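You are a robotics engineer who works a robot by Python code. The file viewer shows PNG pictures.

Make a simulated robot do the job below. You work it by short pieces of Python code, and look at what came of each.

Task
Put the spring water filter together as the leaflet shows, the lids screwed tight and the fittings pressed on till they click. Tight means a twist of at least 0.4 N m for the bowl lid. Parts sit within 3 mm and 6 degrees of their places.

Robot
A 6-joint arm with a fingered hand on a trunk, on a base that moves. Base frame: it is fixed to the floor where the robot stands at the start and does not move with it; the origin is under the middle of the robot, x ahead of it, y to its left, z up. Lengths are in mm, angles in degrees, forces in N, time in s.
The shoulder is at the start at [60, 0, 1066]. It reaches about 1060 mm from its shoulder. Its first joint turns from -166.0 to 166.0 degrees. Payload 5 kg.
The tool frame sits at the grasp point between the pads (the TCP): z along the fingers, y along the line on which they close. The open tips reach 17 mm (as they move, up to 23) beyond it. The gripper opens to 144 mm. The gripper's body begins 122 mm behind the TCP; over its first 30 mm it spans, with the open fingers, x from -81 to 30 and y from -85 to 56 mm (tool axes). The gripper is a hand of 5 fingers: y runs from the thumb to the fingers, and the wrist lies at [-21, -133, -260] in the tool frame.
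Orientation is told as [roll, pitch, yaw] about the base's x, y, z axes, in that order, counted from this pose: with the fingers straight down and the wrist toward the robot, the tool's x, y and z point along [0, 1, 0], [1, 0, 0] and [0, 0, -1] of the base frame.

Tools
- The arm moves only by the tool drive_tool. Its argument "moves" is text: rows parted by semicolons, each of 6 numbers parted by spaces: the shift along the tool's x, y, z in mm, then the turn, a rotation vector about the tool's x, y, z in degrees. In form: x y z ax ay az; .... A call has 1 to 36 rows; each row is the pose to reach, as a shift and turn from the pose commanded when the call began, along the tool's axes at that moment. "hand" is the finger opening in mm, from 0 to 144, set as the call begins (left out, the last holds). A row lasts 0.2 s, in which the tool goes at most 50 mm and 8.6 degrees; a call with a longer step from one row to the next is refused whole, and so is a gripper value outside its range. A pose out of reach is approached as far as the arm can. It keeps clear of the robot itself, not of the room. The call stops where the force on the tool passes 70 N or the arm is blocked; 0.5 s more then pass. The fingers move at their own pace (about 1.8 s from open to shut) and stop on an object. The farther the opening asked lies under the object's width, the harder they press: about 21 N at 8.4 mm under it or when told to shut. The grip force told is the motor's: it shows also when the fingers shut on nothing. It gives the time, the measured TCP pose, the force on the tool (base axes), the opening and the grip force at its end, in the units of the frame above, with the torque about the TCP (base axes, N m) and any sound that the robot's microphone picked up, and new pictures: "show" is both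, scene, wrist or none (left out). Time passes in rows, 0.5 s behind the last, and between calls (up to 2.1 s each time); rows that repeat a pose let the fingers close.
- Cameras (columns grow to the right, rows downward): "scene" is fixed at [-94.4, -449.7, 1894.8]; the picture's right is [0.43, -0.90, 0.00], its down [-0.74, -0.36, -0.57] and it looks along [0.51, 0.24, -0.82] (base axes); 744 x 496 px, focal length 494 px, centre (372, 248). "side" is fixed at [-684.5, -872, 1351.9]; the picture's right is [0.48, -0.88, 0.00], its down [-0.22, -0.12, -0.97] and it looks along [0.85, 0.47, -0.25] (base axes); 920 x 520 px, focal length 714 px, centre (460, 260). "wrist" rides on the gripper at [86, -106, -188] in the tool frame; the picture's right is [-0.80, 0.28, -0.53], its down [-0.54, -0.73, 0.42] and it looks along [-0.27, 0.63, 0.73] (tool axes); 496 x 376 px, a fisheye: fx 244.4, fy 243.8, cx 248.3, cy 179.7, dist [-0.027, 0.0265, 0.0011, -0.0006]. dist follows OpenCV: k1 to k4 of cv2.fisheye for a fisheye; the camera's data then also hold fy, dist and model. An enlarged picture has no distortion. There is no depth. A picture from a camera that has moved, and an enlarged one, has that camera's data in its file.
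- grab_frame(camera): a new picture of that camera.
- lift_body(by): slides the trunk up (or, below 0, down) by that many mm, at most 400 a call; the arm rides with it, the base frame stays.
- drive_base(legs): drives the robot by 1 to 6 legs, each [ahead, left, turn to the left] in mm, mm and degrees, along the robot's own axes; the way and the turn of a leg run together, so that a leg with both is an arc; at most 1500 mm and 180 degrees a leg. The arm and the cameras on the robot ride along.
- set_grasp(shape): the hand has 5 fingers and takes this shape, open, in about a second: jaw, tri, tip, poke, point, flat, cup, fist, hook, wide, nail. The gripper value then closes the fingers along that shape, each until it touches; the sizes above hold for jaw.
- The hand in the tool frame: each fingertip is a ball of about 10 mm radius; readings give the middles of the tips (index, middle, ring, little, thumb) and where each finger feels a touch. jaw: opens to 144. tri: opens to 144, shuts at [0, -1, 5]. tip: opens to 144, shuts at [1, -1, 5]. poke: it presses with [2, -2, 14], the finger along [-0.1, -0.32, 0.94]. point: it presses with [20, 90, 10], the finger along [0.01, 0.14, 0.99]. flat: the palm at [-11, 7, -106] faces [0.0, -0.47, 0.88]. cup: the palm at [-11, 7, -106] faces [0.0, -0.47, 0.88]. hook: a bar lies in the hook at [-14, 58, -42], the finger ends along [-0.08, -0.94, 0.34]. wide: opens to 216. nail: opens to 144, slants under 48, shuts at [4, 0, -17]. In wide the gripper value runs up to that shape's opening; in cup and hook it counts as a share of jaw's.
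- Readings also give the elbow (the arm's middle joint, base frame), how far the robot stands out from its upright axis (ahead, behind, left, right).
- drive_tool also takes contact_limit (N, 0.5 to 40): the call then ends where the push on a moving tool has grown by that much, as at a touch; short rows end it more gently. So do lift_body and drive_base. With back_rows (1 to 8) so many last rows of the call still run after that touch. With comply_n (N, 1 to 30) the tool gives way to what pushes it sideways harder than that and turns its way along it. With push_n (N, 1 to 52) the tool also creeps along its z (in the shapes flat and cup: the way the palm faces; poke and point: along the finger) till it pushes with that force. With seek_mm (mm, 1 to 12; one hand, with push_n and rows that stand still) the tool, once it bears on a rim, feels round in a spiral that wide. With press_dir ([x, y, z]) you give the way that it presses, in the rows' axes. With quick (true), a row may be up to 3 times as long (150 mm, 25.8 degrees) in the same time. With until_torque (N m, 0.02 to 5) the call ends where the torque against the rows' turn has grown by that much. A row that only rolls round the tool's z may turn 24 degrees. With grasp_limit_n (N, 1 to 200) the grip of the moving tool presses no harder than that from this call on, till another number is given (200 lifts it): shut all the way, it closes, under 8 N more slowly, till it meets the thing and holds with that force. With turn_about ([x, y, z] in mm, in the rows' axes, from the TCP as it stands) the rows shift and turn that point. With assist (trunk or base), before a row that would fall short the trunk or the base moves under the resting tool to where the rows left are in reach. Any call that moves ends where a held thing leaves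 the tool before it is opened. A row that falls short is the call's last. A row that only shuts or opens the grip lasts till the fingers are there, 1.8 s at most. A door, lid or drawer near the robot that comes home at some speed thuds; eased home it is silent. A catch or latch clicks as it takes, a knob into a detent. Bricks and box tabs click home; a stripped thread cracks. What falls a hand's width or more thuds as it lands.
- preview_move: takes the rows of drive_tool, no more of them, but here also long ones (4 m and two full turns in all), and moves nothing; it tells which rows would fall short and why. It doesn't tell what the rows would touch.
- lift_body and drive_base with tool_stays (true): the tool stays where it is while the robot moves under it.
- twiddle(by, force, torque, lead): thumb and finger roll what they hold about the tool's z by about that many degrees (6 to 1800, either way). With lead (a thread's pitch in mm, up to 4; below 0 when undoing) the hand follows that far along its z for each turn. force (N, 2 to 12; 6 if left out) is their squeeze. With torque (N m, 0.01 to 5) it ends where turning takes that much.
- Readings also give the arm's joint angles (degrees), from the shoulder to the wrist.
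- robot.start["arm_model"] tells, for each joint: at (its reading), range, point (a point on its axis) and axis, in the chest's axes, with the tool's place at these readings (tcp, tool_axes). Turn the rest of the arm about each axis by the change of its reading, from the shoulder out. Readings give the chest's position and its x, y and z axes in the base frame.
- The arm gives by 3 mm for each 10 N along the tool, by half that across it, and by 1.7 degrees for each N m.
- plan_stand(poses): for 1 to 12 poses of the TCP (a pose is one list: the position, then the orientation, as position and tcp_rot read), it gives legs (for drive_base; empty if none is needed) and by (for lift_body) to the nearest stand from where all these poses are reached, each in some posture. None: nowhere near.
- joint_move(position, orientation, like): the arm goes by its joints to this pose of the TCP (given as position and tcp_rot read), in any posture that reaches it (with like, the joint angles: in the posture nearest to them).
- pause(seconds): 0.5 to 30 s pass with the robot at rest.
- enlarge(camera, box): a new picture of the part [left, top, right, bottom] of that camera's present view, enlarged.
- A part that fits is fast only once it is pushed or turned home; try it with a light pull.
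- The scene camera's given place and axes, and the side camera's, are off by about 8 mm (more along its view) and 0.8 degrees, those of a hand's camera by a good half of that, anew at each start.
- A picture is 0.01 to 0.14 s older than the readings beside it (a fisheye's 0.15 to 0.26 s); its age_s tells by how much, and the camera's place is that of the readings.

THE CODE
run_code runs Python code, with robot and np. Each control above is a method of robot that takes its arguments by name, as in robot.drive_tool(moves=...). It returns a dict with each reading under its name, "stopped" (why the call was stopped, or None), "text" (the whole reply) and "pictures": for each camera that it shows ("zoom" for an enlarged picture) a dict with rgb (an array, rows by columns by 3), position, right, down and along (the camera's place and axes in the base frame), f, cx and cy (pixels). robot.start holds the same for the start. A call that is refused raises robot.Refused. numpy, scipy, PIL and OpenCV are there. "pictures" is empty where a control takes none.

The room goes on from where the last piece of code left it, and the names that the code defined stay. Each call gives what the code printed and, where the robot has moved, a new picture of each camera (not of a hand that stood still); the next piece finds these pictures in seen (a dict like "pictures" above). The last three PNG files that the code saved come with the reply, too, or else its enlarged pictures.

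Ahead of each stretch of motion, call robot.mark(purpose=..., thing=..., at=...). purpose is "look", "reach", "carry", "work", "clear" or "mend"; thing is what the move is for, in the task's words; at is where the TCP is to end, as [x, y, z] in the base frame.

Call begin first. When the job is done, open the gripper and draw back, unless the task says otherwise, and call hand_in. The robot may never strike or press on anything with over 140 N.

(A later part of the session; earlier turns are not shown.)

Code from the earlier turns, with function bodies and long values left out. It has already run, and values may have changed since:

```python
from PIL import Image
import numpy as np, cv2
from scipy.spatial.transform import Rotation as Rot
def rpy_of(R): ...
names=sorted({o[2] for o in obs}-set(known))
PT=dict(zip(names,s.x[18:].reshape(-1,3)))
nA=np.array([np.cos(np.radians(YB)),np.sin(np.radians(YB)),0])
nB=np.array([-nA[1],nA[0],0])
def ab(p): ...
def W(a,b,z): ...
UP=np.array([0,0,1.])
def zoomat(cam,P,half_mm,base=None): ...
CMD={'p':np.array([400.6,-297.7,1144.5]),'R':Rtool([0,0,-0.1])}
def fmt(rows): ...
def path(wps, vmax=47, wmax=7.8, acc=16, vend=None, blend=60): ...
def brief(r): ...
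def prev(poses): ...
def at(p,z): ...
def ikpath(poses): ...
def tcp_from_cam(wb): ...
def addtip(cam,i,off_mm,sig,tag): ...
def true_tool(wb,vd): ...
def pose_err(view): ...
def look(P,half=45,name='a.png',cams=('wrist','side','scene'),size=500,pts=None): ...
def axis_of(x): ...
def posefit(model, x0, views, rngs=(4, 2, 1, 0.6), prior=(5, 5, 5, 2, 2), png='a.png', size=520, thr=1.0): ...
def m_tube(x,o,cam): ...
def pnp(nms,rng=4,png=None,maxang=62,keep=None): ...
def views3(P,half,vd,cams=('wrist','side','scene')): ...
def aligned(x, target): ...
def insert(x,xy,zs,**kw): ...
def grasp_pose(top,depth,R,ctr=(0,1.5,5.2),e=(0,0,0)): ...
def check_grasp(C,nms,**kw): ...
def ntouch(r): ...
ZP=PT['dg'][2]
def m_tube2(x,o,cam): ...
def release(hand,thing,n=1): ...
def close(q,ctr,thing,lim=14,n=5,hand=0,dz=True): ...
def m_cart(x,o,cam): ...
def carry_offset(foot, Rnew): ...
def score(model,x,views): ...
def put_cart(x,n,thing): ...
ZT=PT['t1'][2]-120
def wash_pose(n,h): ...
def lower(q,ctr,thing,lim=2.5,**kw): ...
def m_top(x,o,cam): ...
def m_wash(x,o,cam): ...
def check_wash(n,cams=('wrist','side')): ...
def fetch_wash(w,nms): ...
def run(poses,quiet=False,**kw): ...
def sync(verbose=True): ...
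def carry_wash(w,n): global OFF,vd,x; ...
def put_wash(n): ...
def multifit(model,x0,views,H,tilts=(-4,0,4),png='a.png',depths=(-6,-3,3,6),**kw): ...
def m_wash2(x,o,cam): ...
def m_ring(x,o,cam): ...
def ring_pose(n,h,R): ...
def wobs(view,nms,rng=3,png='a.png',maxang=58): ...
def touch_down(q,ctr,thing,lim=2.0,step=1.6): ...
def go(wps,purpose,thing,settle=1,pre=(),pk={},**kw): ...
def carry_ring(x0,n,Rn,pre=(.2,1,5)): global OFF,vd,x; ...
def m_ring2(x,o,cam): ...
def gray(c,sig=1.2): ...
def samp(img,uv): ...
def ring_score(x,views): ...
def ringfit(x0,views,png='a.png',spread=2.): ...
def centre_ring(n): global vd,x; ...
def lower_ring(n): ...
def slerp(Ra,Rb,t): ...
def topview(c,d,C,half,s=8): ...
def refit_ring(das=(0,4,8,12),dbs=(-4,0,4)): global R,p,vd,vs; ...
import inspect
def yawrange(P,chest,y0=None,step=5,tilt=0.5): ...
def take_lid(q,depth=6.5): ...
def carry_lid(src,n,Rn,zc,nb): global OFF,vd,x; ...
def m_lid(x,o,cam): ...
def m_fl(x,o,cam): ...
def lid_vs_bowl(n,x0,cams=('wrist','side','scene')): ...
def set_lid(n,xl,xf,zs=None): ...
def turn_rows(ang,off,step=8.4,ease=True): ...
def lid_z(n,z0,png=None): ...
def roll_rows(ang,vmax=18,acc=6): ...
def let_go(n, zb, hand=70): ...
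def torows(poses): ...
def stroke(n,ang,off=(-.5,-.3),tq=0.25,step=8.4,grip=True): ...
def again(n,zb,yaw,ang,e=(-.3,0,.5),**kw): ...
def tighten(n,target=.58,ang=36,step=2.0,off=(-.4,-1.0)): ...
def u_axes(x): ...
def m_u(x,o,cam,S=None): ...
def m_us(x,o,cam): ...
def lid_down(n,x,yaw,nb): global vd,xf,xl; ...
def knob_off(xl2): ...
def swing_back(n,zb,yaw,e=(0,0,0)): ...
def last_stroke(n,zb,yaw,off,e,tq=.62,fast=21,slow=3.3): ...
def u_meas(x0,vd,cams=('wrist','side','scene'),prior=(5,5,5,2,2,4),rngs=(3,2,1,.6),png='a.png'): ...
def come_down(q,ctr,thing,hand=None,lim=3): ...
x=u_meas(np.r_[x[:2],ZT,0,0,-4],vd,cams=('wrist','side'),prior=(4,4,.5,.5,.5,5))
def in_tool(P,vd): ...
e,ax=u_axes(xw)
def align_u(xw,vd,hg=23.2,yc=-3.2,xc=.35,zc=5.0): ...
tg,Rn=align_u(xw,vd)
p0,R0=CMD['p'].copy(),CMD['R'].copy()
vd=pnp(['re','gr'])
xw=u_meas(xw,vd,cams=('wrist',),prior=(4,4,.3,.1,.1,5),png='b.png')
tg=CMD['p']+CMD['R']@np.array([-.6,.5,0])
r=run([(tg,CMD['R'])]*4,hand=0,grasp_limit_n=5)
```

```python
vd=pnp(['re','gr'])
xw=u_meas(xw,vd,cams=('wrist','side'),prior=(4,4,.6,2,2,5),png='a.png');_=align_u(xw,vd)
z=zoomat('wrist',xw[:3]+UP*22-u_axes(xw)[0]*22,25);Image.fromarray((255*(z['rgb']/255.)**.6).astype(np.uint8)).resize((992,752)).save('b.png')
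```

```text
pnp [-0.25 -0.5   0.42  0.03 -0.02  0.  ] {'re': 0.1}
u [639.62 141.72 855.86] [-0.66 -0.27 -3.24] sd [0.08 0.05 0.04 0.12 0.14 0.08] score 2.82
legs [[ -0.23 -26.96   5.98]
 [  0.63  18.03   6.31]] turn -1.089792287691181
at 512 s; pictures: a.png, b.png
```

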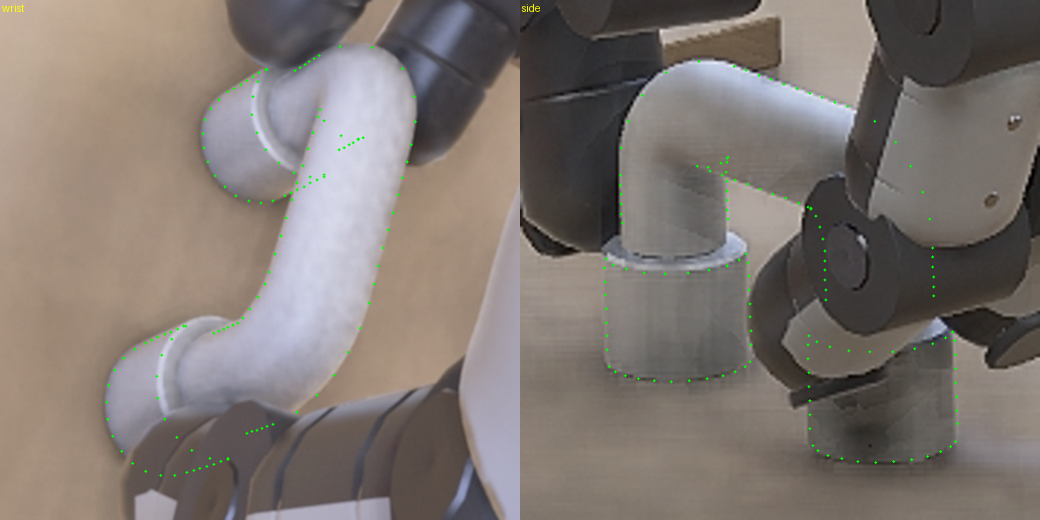

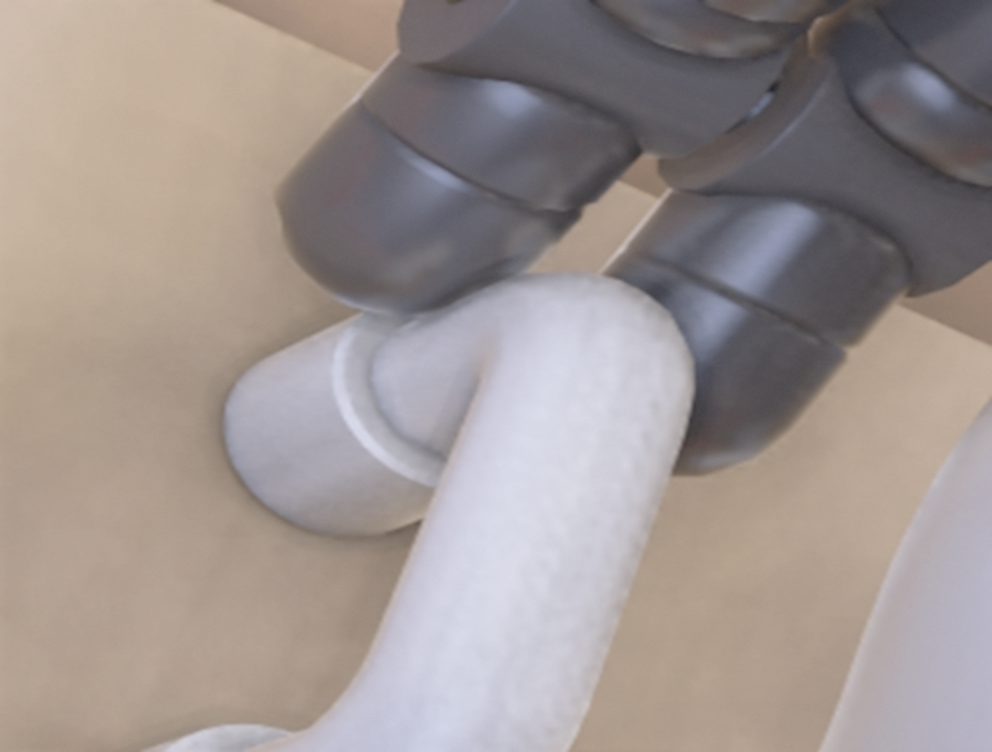

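```python
r=robot.pause(seconds=.6);last=r;brief(r)
look(PT['uB']+UP*25,55,'b.png')
```

```text
t 512.2 stop None pos [647.1, -95.3, 884.6] rot [-0.1, -0.8, -115.0] dcmd [1.16 0.57 1.01] F [-0.3, 1.5, 2.9] T [-0.02, 0.03, 0.0] open 43.7 grip 4.7
    mean force: [-0.5, -0.35, 3.14]
    fingertips: [[12.2, 29.9, 4.8], [-13.2, 23.7, 6.5], [-35.1, -10.0, -80.2], [-51.9, -11.2, -90.0], [0.3, -41.6, 3.8]]
    touch: [[7.3, 24.4, 5.8], [-6.2, 20.0, 12.9], -, -, [0.4, -33.5, 6.9]]
    joint angles: [-18.8, 37.1, 0.0, 84.3, -59.5, 105.4, 108.7]
at 512 s; pictures: scene, wrist, side, b.png
```

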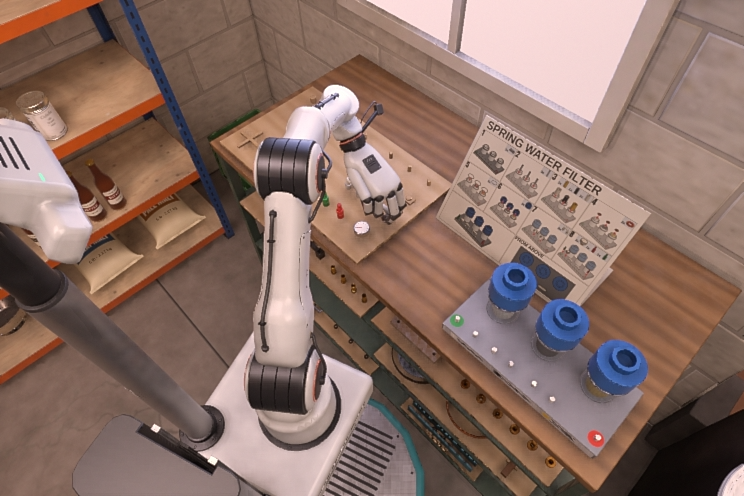

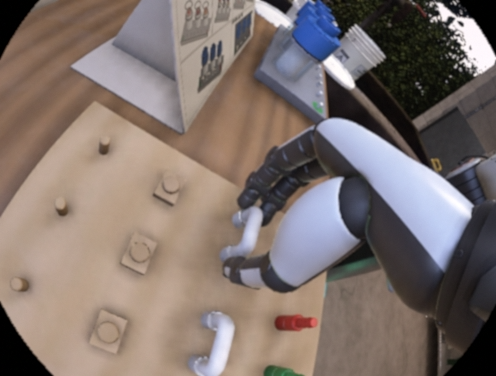

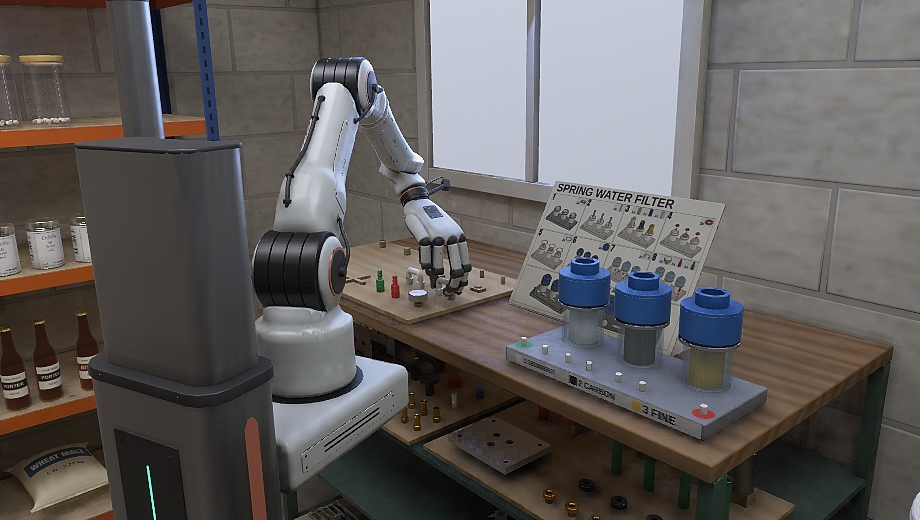

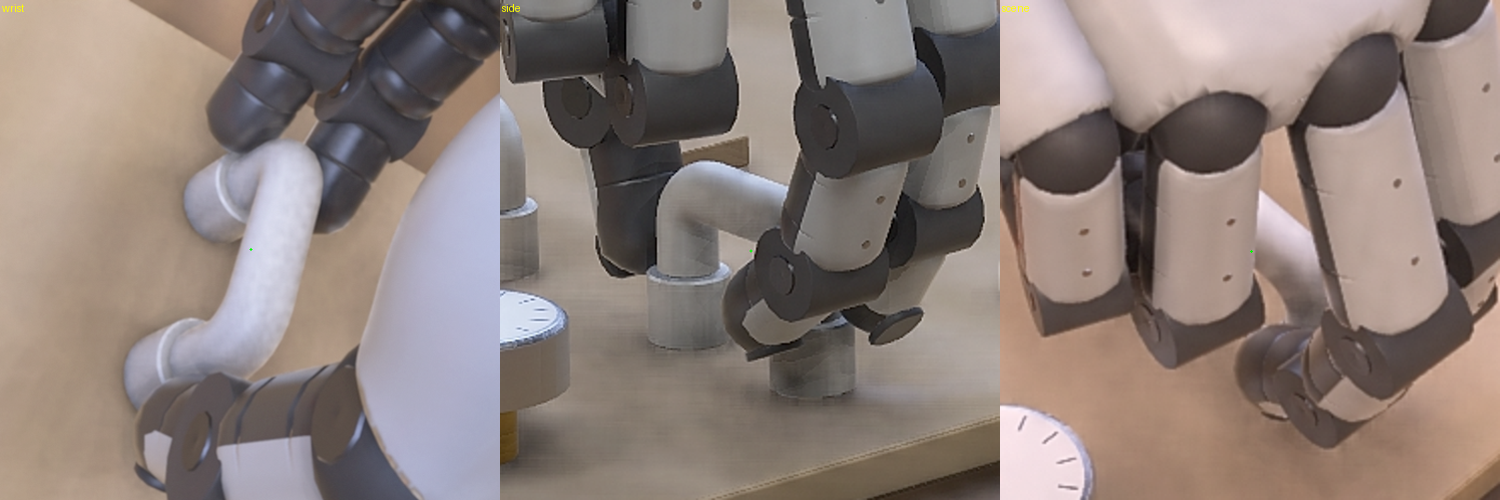

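```python
robot.mark(purpose='mend',thing='U-link',at=(CMD['p']+UP*36).tolist())
r=run([(CMD['p'],CMD['R'])],hand=68,quiet=True);print(r['opening'],r.get('touch'));assert ntouch(r)==0
p0=CMD['p'].copy()
r=run([(p0+UP*h,CMD['R']) for h in(6,18,31,37)],quiet=True)
r=robot.set_grasp(shape='tip');last=r;brief(r)
vd=pnp(['re','gr'])
xw=u_meas(np.r_[xw[:2],ZT,0,0,-3],vd,cams=('wrist','side','scene'),prior=(4,4,.6,.3,.3,5),png='a.png');_=align_u(xw,vd)
look(CMD['p']+UP*30,110,'b.png')
```

```text
68.6 None
t 515.7 stop None pos [645.6, -95.4, 920.3] rot [-0.1, -0.8, -115.0] dcmd [-0.34  0.47 -0.29] F [-0.3, 0.2, 0.2] T [-0.01, -0.02, 0.01] open 133.5 grip 0.1
    fingertips: [[-0.1, 78.4, 4.8], [-12.9, -5.3, -64.6], [-34.5, -9.5, -78.9], [-50.7, -12.1, -88.5], [-0.3, -82.3, 1.9]]
    joint angles: [-18.8, 34.5, 0.0, 83.1, -61.8, 110.2, 104.8]
pnp [ 0.92 -0.79  0.78  0.06  0.02 -0.06] {'re': 0.5, 'gr': 1.4}
u [640.58 141.52 855.66] [-0.15  0.18 -1.91] sd [0.06 0.04 0.03 0.09 0.1  0.06] score 2.8
legs [[  0.7  -26.89  41.77]
 [  2.53  18.07  42.28]] turn -2.3305300560955264
at 529 s; pictures: scene, wrist, side, a.png, b.png
```

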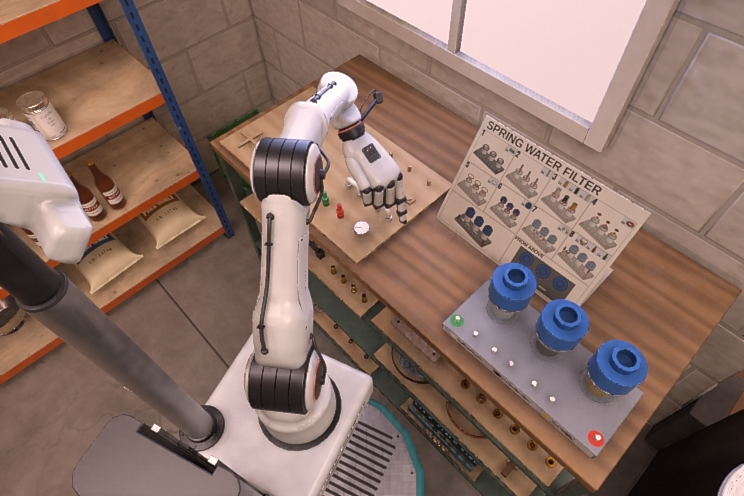

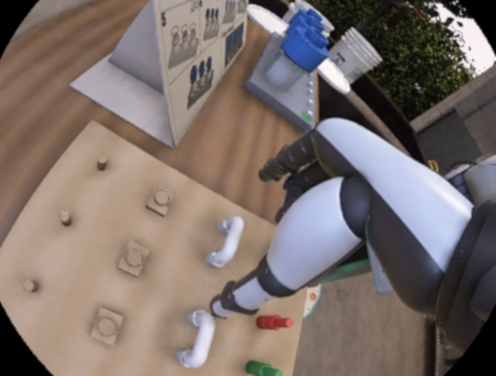

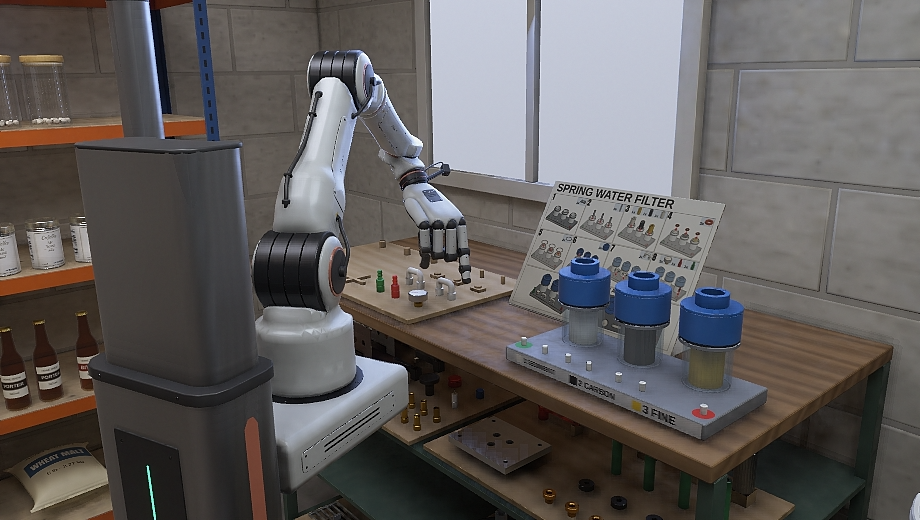

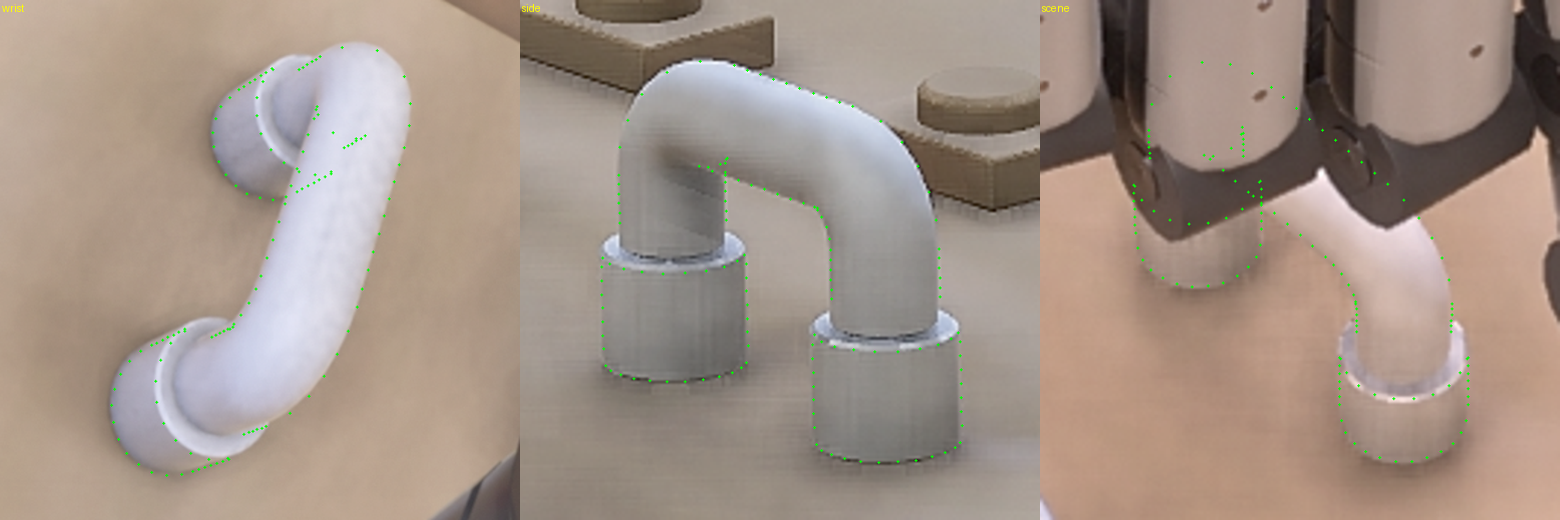

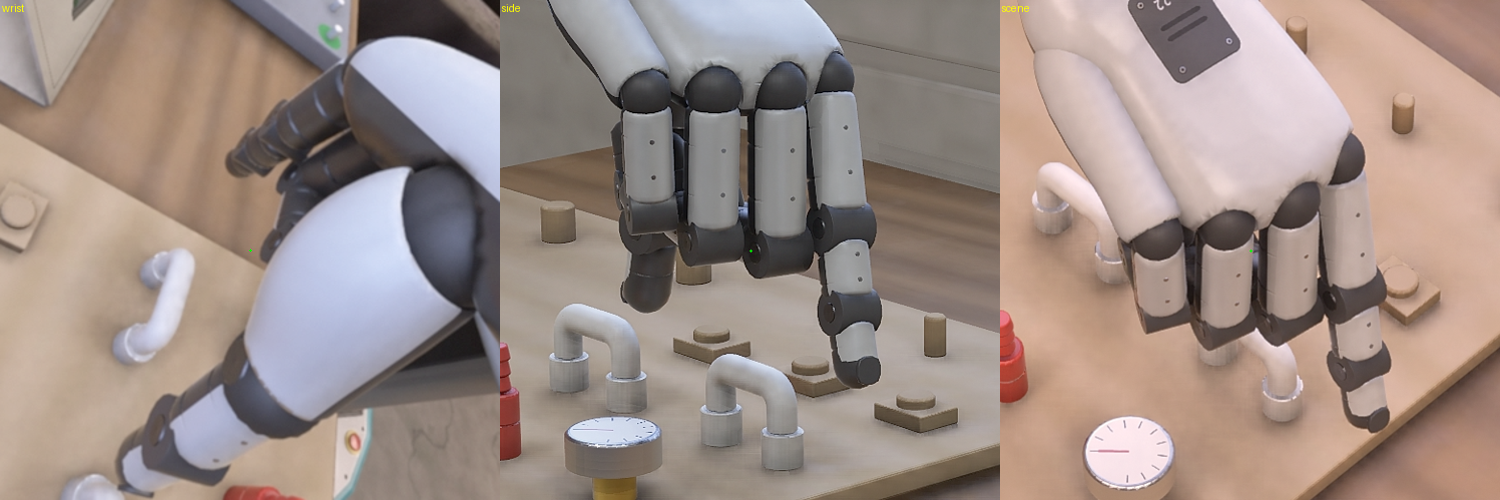

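```python
def down_u(xw,vd,hand=66):
    tg,Rn=align_u(xw,vd,hg=23.6,yc=-1.0,xc=.2,zc=4.8);p0,R0=CMD['p'].copy(),CMD['R'].copy();d=tg-p0
    robot.mark(purpose='reach',thing='U-link',at=tg.tolist())
    n=max(4,int(np.ceil(abs(d[2])/4.8)));fr=[(i+1)/n for i in range(n)]
    r=run([(p0+d*np.array([min(1,2.5*f)]*2+[f]),slerp(R0,Rn,min(1,2.5*f))) for f in fr],contact_limit=3,hand=hand)
    assert r['stopped'] is None and ntouch(r)==0
down_u(xw,vd)
vd=pnp(['re','gr'])
xw=u_meas(xw,vd,cams=('wrist','side'),prior=(4,4,.6,.3,.3,5),png='a.png');_=align_u(xw,vd)
```

```text
legs [[  0.7  -26.89  41.37]
 [  2.53  18.07  41.88]] turn -2.330539358634763
t 534.0 stop None pos [648.3, -93.0, 884.2] rot [0.1, -0.8, -112.9] dcmd [-0.25  0.69  0.47] F [0.6, -0.2, -0.5] T [-0.01, 0.04, 0.01] open 64.6 grip 0.1
    fingertips: [[-0.3, 43.2, 6.5], [-12.7, -5.6, -67.0], [-34.4, -10.8, -78.3], [-52.6, -12.5, -87.3], [-0.2, -43.7, 4.1]]
    joint angles: [-19.2, 36.7, 0.0, 85.0, -59.8, 104.1, 108.3]
    joints allow a turn about the tool's z of: [100.0, -100.0]
pnp [ 0.31 -0.49  0.24  0.03  0.01 -0.02] {'re': 0.1}
u [640.11 141.42 855.97] [-0.21  0.27 -1.93] sd [0.07 0.04 0.03 0.1  0.12 0.07] score 3.05
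legs [[  0.44 -23.7    4.41]
 [  0.71  21.3    4.89]] turn -0.34648795423503875
at 534 s; pictures: scene, wrist, side, a.png
```

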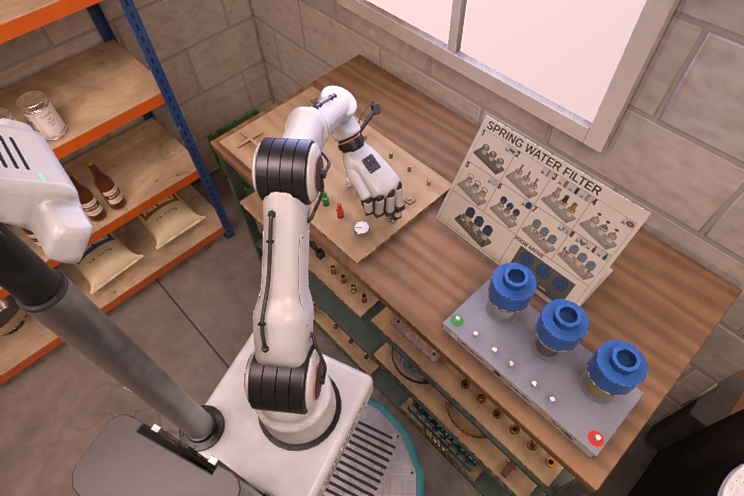

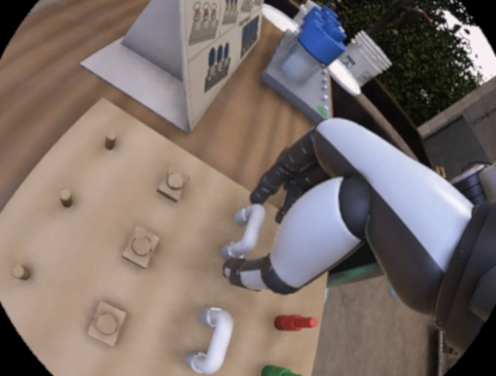

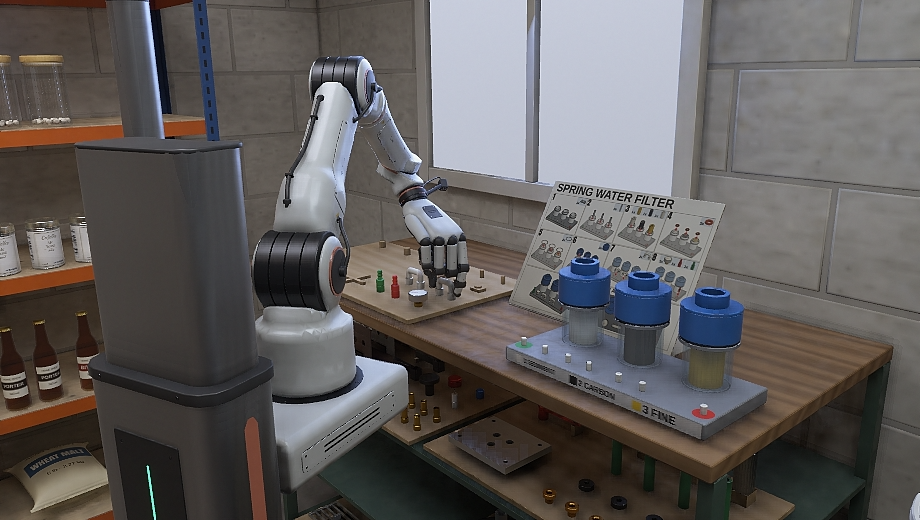

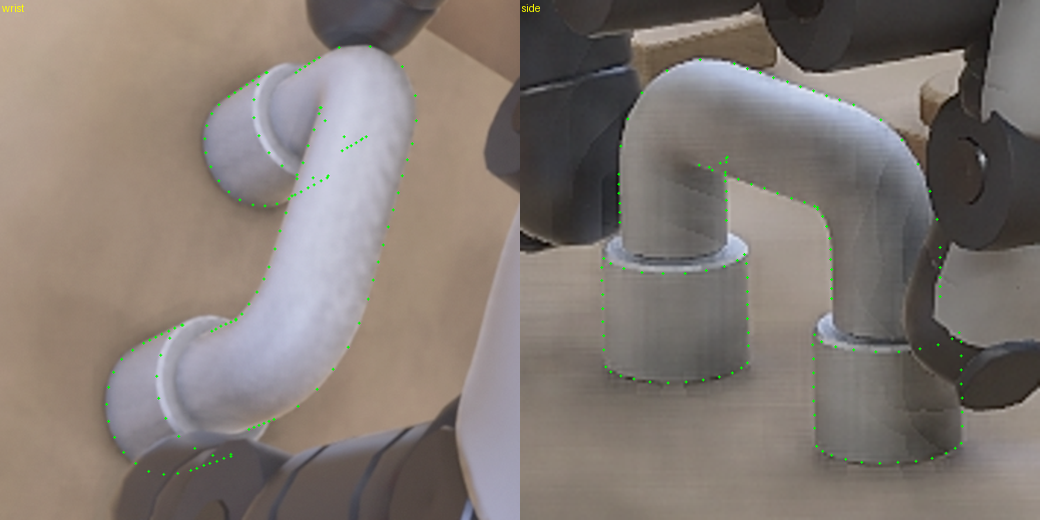

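```python
tg=CMD['p']+CMD['R']@np.array([.7,-.3,-1.0])
robot.mark(purpose='reach',thing='U-link',at=tg.tolist())
r=run([(tg,CMD['R'])]*5,hand=0,grasp_limit_n=7)
if r['grip_force']>4 and ntouch(r)==2:
    robot.mark(purpose='carry',thing='U-link',at=at((PT['s4']+PT['s5'])/2,898).tolist())
    p0=CMD['p'].copy();r=run([(p0+UP*h,CMD['R']) for h in(.8,3,5,5)])
vd=pnp(['re','gr'])
xw=u_meas(xw+[0,0,r['position'][2]-885,0,0,0],vd,cams=('wrist','side'),prior=(4,4,3,4,4,5),png='a.png');_=align_u(xw,vd)
```

```text
t 535.4 stop None pos [648.7, -93.1, 884.7] rot [0.1, -0.8, -112.9] dcmd [-0.62  0.57 -0.03] F [-0.8, 0.5, 0.6] T [0.01, -0.01, 0.03] open 53.4 grip 7.2
    mean force: [-0.01, 0.22, 0.12]
    fingertips: [[0.6, 37.2, 6.5], [-13.0, -5.9, -78.5], [-34.5, -10.2, -88.7], [-50.8, -10.7, -96.0], [-0.9, -38.2, 3.5]]
    touch: [[-0.3, 29.9, 5.7], -, -, -, [0.4, -29.0, 5.0]]
    joint angles: [-19.2, 36.9, 0.0, 84.6, -59.9, 104.4, 108.0]
    joints allow a turn about the tool's z of: [100.0, -100.0]
t 536.3 stop None pos [649.2, -93.7, 888.7] rot [0.0, -0.8, -112.9] dcmd [-0.12 -0.03 -1.03] F [0.6, -0.2, -0.3] T [0.0, 0.01, 0.01] open 53.4 grip 7.5
    fingertips: [[0.6, 37.2, 6.5], [-12.1, -2.6, -83.7], [-35.0, -6.1, -92.7], [-52.0, -7.5, -100.1], [-0.9, -38.2, 3.5]]
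    touch: [[-0.2, 29.8, 6.1], -, -, -, [0.6, -28.9, 4.9]]
    joint angles: [-19.2, 36.6, 0.0, 84.5, -60.1, 104.9, 107.5]
    joints allow a turn about the tool's z of: [100.0, -100.0]
pnp [-0.24 -0.27  0.26  0.02 -0.01  0.  ] {'re': 0.1}
u [641.34 141.39 859.54] [-0.13  0.32 -1.82] sd [0.08 0.05 0.03 0.11 0.14 0.08] score 2.85
legs [[ -0.31 -23.17   6.78]
 [  0.03  21.83   7.23]] turn -0.44450337069367424
at 536 s; pictures: scene, wrist, side, a.png
```

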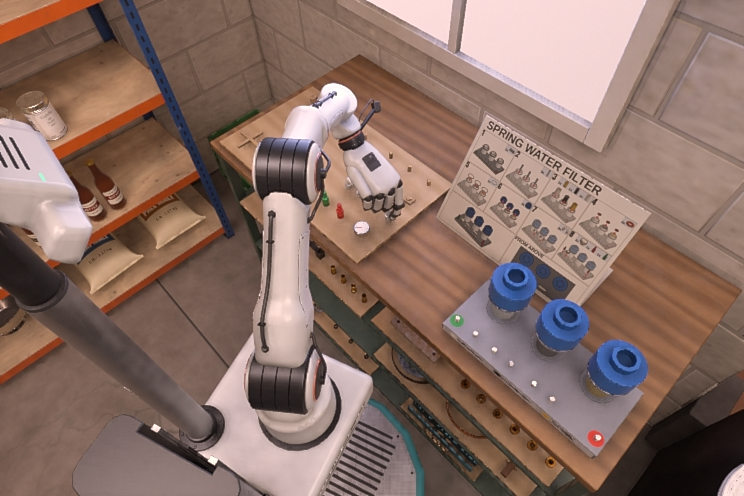

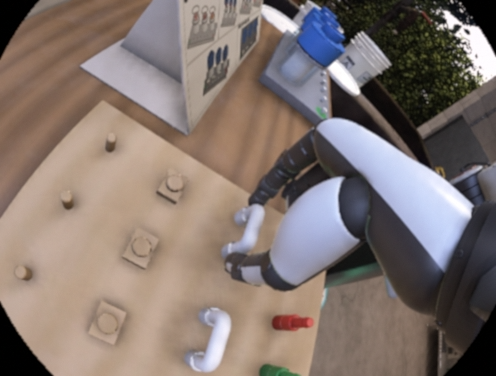

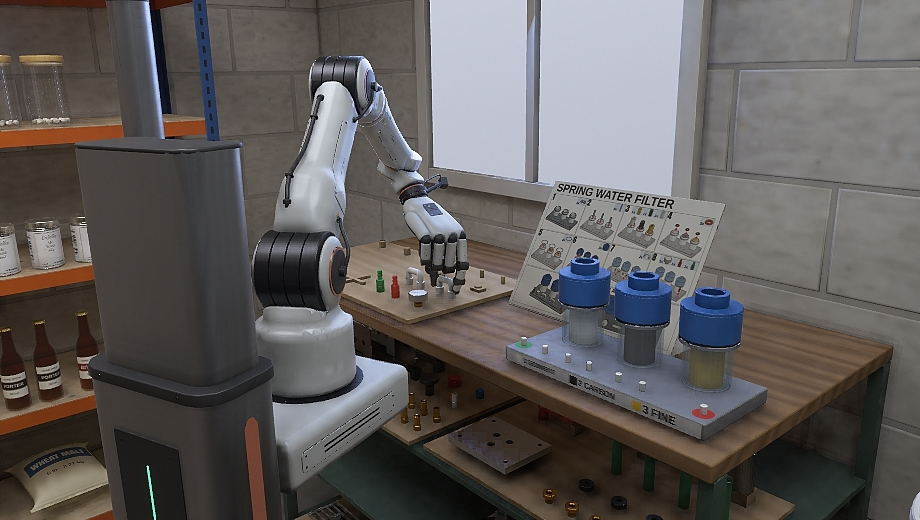

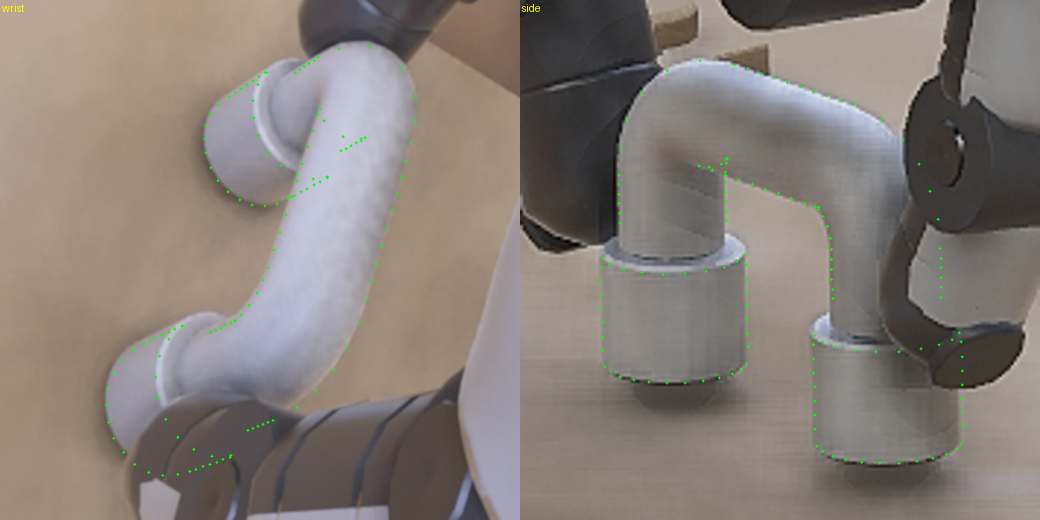

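```python
def u_target(sa,sb):
    d=PT[sa]-PT[sb];return at((PT[sa]+PT[sb])/2,ZP),np.degrees(np.arctan2(np.cross(nB,d)[2],d@nB))
def u_aligned(x,C,yaw):
    Rc=Rot.from_euler('z',yaw-x[5],degrees=True).as_matrix()@Rot.from_rotvec(np.radians([x[3],x[4],0])).inv().as_matrix()
    return np.array(C)+Rc@(CMD['p']-x[:3]),Rc@CMD['R']
def carry_u(xw,sa,sb,nb,e=(0,0,0),pre=(3,9,17)):
    global vd,x
    C,yw=u_target(sa,sb);print('target',ab(C),yw)
    x0=xw.copy();x0[3:5]*=.5
    tg,Rn=u_aligned(x0,C+UP*21+np.array(e),yw);p0=CMD['p'].copy();b=ab(tg)[1]
    wps=[(at(p0,950),None,30),(W(528,-10,955),Rn,90),(W(530,b+60,950),Rn,50),(at(tg,945),Rn,20),(tg,Rn)]
    ikpath(path(wps))
    r=go(wps,'carry','U-link',pre=pre,settle=2,pk=dict(vend=4))
    assert ntouch(r)==2
    vd=pnp(nb,png='c.png')
    x=u_meas(np.r_[C+UP*21,0,0,yw],vd,cams=('wrist','side'),prior=(4,4,3,4,4,5),png='a.png');_=align_u(x,vd);print('off',(x[:3]-C)@np.c_[nA,nB,UP],x[5]-yw)
    look(C+UP*60,110,'b.png')
carry_u(xw,'s4','s5',['s2','s3','s4','s5','s6','dr','s1'])
```

```text
target [ 538.38 -438.78  869.88] 0.11036760955722065
q min [-19.15  -6.41  83.61 -64.83  50.37  82.21   0.  ] max [ 48.34  35.43 132.57 -59.95 109.26 106.87   0.  ] step [7.18 6.69 9.71 1.67 5.04 3.03 0.  ]
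t 541.8 stop None pos [349.8, -600.0, 919.8] rot [0.2, -0.5, -110.9] dcmd [ 1.18  0.52 -1.27] F [0.2, 0.1, -0.1] T [-0.05, -0.03, 0.03] open 53.0 grip 6.9
    mean force: [0.07, 0.04, -0.27]
    fingertips: [[0.6, 37.2, 6.5], [-12.1, -2.6, -83.7], [-35.0, -6.1, -92.7], [-52.2, -8.5, -101.5], [-0.9, -38.2, 3.5]]
    touch: [[1.6, 29.8, 6.2], -, -, -, [0.8, -29.6, 5.5]]
    joint angles: [47.9, 5.0, 0.0, 125.1, -65.0, 50.8, 86.5]
    joints allow a turn about the tool's z of: [170.0, -30.0]
pnp [ 0.5  -1.42  0.22  0.09  0.08  0.05] {'s2': 0.5, 's3': 0.3, 's4': 0.5, 's6': 0.4, 'dr': 0.2}
u [ 539.19 -438.75  892.53] [ 0.11 -0.2  -0.42] sd [0.09 0.04 0.04 0.11 0.16 0.09] score 2.5
legs [[  0.75 -23.04   6.45]
 [  0.62  21.96   7.05]] turn 0.1631087068797356
off [ 0.8   0.03 22.65] -0.5309165639362322
at 542 s; pictures: scene, wrist, side, c.png, a.png, b.png
```

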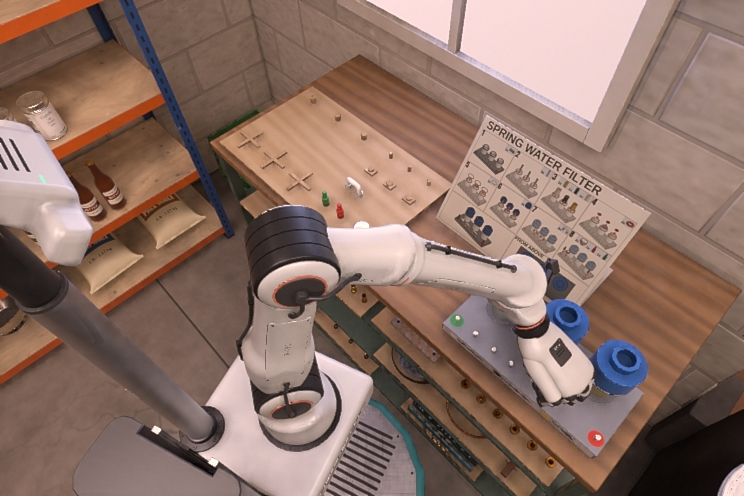

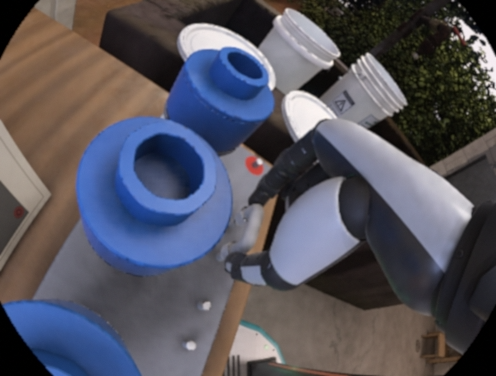

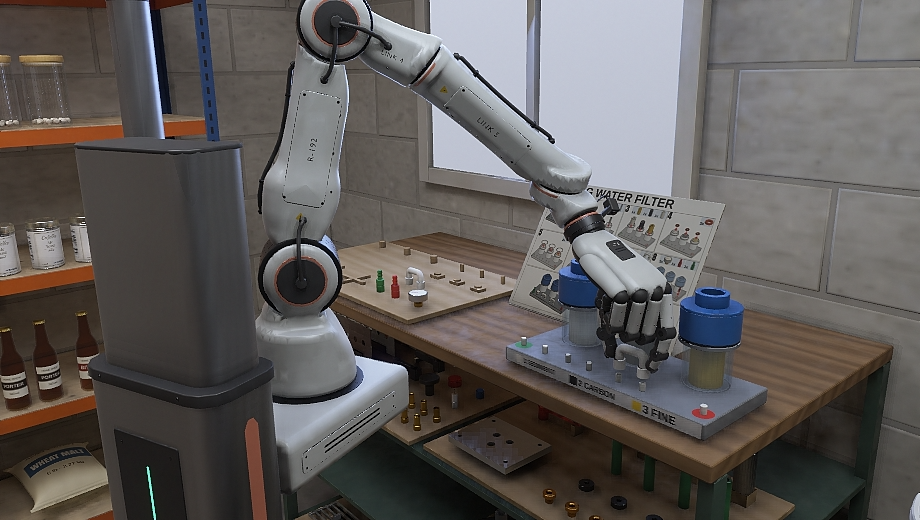

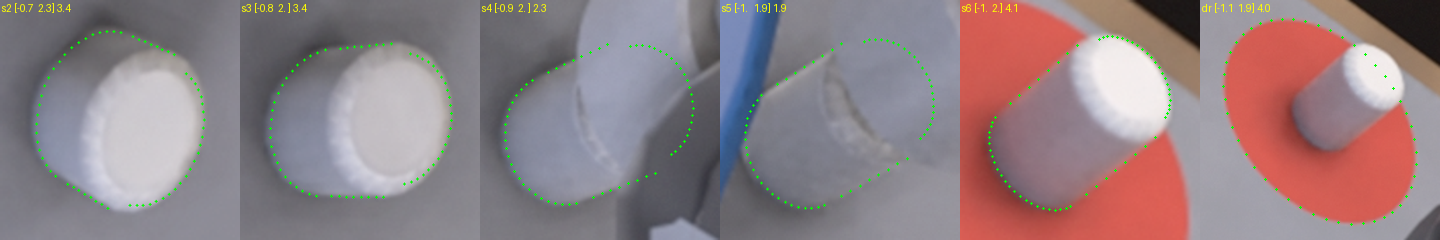

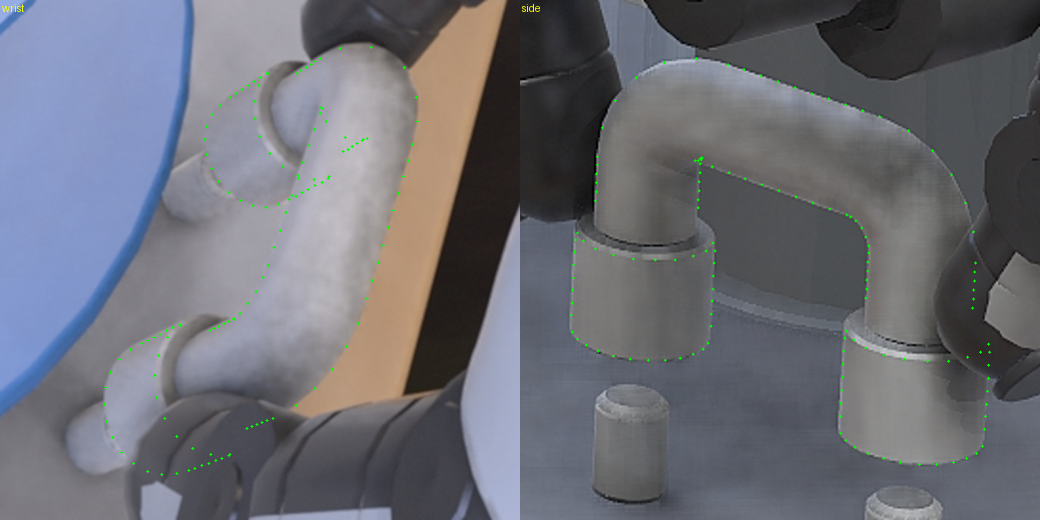

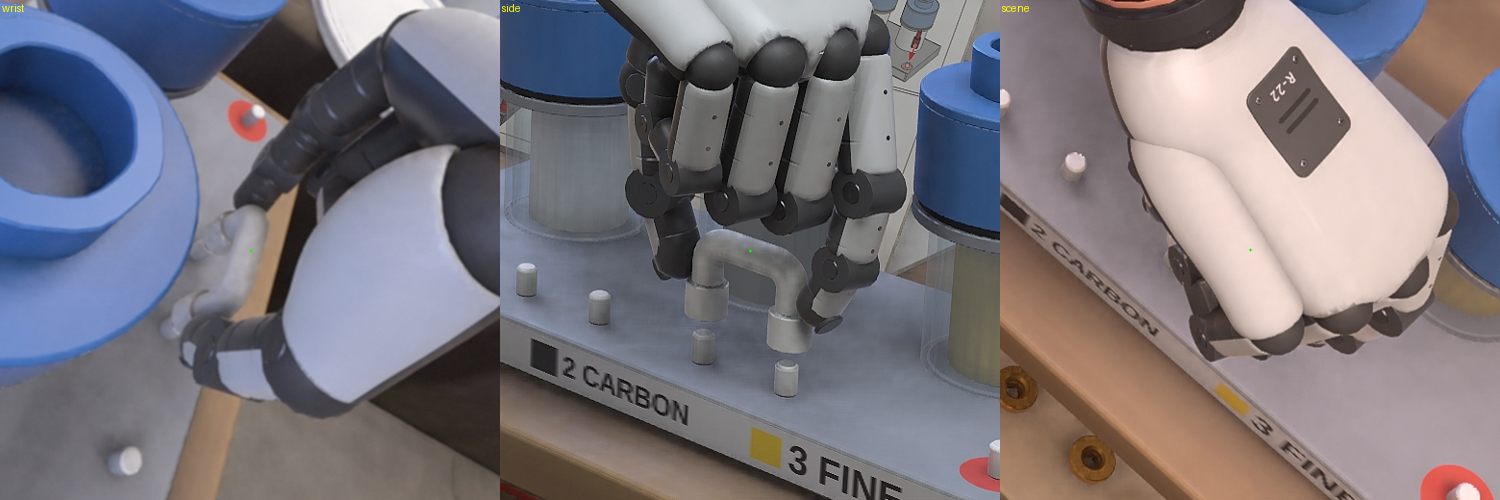

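```python
def set_u(x,sa,sb,hs=(19,16.5,14.5,12.5,10,7.5,5,3,1,-1),lim=3):
    C,yw=u_target(sa,sb);z0=last['position'][2]
    ps=[u_aligned(x,C+UP*h,yw) for h in hs]
    robot.mark(purpose='carry',thing='U-link',at=ps[-2][0].tolist())
    r=run(ps,contact_limit=lim)
    h=x[2]-ZP+r['position'][2]-z0;print('height by arm',h)
    return u_meas(np.r_[C+UP*h,0,0,yw],0,cams=('side',),prior=(.5,.5,3,2,2,.5),png='a.png')
xs=set_u(x,'s4','s5');print(xs[2]-ZP)
```

```text
t 544.5 stop stopped in row 10: the force on the tool changed by as much as was asked; the commanded pose now lies on the row's line, as far along as the tool got pos [349.0, -599.5, 900.2] rot [0.1, -0.4, -110.4] dcmd [0. 0. 0.] F [-0.6, -0.2, 1.0] T [-0.04, 0.02, -0.01] open 53.0 grip 7.3
    fingertips: [[0.6, 37.2, 6.5], [-12.1, -2.6, -83.7], [-35.0, -6.1, -92.7], [-52.2, -8.5, -101.5], [-0.9, -38.2, 3.5]]
    touch: [[1.6, 30.3, 6.2], -, -, -, [0.7, -28.4, 4.5]]
    joint angles: [48.0, 7.0, 0.0, 126.3, -67.1, 48.1, 90.6]
    joints allow a turn about the tool's z of: [170.0, -30.0]
    stopped in row 10: the force on the tool changed by as much as was asked; the commanded pose now lies on the row's line, as far along as the tool got
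sync dp [-0.97 -0.65 -0.36] dR [  0.35   0.43 110.87]
height by arm 3.04665586836245
u [ 538.25 -438.69  871.65] [ 0.26  0.25 -0.02] sd [0.46 0.14 0.22 0.14 0.3  0.15] score 2.9
1.7706406469175135
at 544 s; pictures: scene, wrist, side, a.png
```

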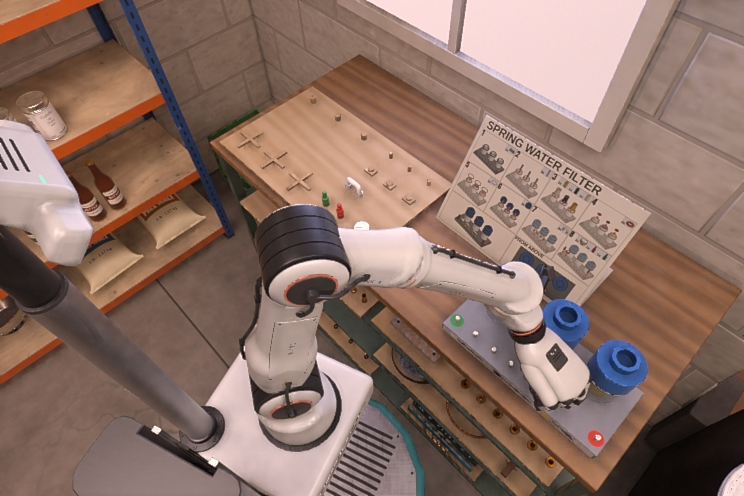

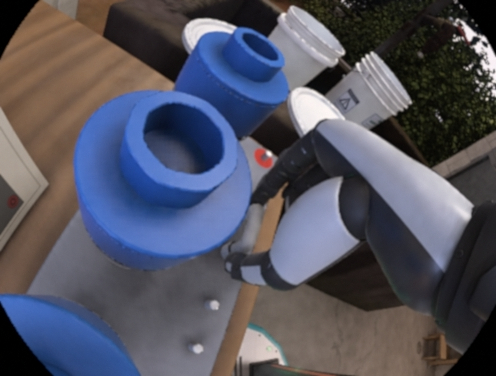

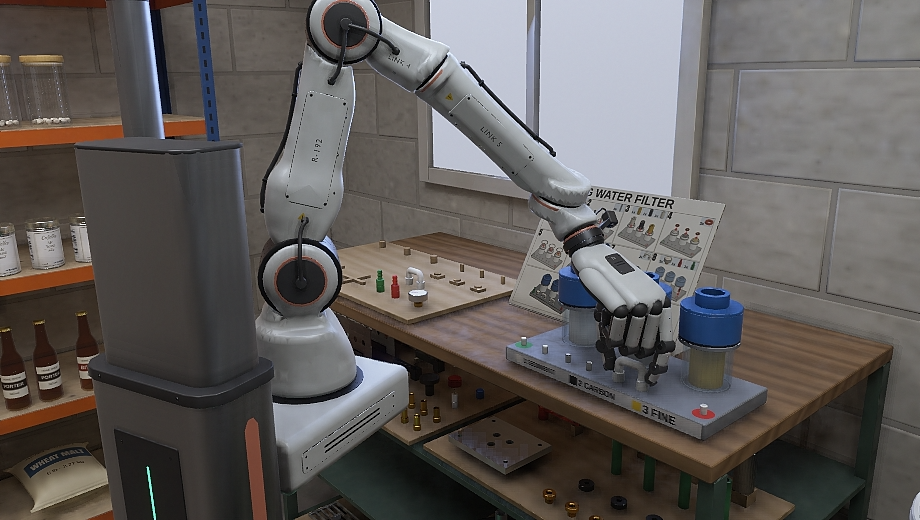

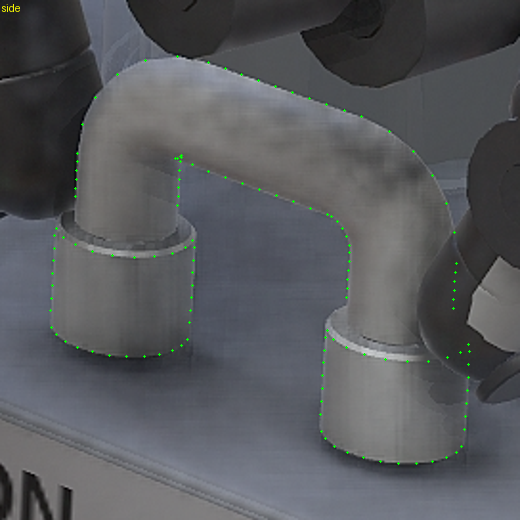

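```python
print(R0)
R0=np.array([[0,1,0],[1,0,0],[0,0,-1.]]).T
print(rpy_of(CMD['R']),last['tcp_rot'],CMD['p'],last['position'])
import dis
used=set()
for n,f in list(globals().items()):
    if inspect.isfunction(f):
        def names(c):
            s={i.argval for i in dis.get_instructions(c) if i.opname=='LOAD_GLOBAL'}
            for k in c.co_consts:
                if inspect.iscode(k): s|=names(k)
            return s
        used|={(g) for g in names(f.__code__) if g in globals() and not callable(globals()[g]) and not inspect.ismodule(globals()[g])}
print(sorted(used))
```

```text
[[ 0.94 -0.35 -0.  ]
 [-0.35 -0.94 -0.01]
 [-0.    0.01 -1.  ]]
[  -0.04   -0.55 -110.15] [0.1, -0.4, -110.4] [ 348.03 -600.15  899.84] [349.0, -599.5, 900.2]
['AM', 'CMD', 'CT', 'D', 'ET', 'EXTRA', 'HB', 'HC', 'HL', 'HO', 'HS', 'HW', 'IX', 'KF', 'LOG', 'NB', 'OB', 'OFF', 'OR', 'PCT', 'PT', 'R', 'R0', 'RCT', 'Rw', 'S0', 'Sd0', 'TT', 'UP', 'US', 'VD', 'X1', 'YB', 'ZF', 'ZP', 'ZR', 'ZT', 'groups', 'hi', 'keys', 'known', 'last', 'lo', 'nA', 'nB', 'obs', 'p', 'robot', 'vd', 'vs', 'wb', 'x']
at 544 s; pictures: none, as the robot has not moved
```

```python
_RB=np.array([[0,1,0],[1,0,0],[0,0,-1.]]).T
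def Rtool(rpy): return Rot.from_euler('xyz',rpy,degrees=True).as_matrix()@_RB
def rpy_of(R): return Rot.from_matrix(R@_RB.T).as_euler('xyz',degrees=True)
robot.mark(purpose='work',thing='U-link',at=(CMD['p']-UP*3).tolist())
r=run([(CMD['p'],CMD['R'])]*7,hand=0,grasp_limit_n=200,push_n=16)
C,yw=u_target('s4','s5')
xs=u_meas(np.r_[C+UP*.8,0,0,yw],0,cams=('side',),prior=(.5,.5,3,2,2,.5),png='a.png');print(xs[2]-ZP)
```

```text
t 546.0 stop None pos [349.0, -599.5, 897.9] rot [0.4, -0.5, -110.5] dcmd [0. 0. 0.] F [-2.2, 2.1, 14.9] T [0.01, -0.02, -0.02] open 53.5 grip 21.8
    mean force: [-2.19, 1.31, 12.15]
    fingertips: [[-0.1, 35.3, 5.5], [-11.7, -3.3, -82.6], [-36.5, -5.9, -92.7], [-53.3, -8.2, -100.2], [-0.1, -36.6, 4.0]]
    touch: [[-0.3, 30.2, 5.6], -, -, -, [1.0, -29.7, 5.0]]
    joint angles: [48.1, 7.3, 0.0, 126.5, -67.6, 47.6, 91.6]
    joints allow a turn about the tool's z of: [170.0, -30.0]
    heard: snap
sync dp [-0.41 -0.5  -7.48] dR [0.09 0.44 0.35]
u [ 538.32 -438.65  870.39] [-0.09  0.19 -0.24] sd [0.46 0.14 0.23 0.14 0.31 0.15] score 2.7
0.5047721412070132
at 546 s; pictures: scene, wrist, side, a.png
```

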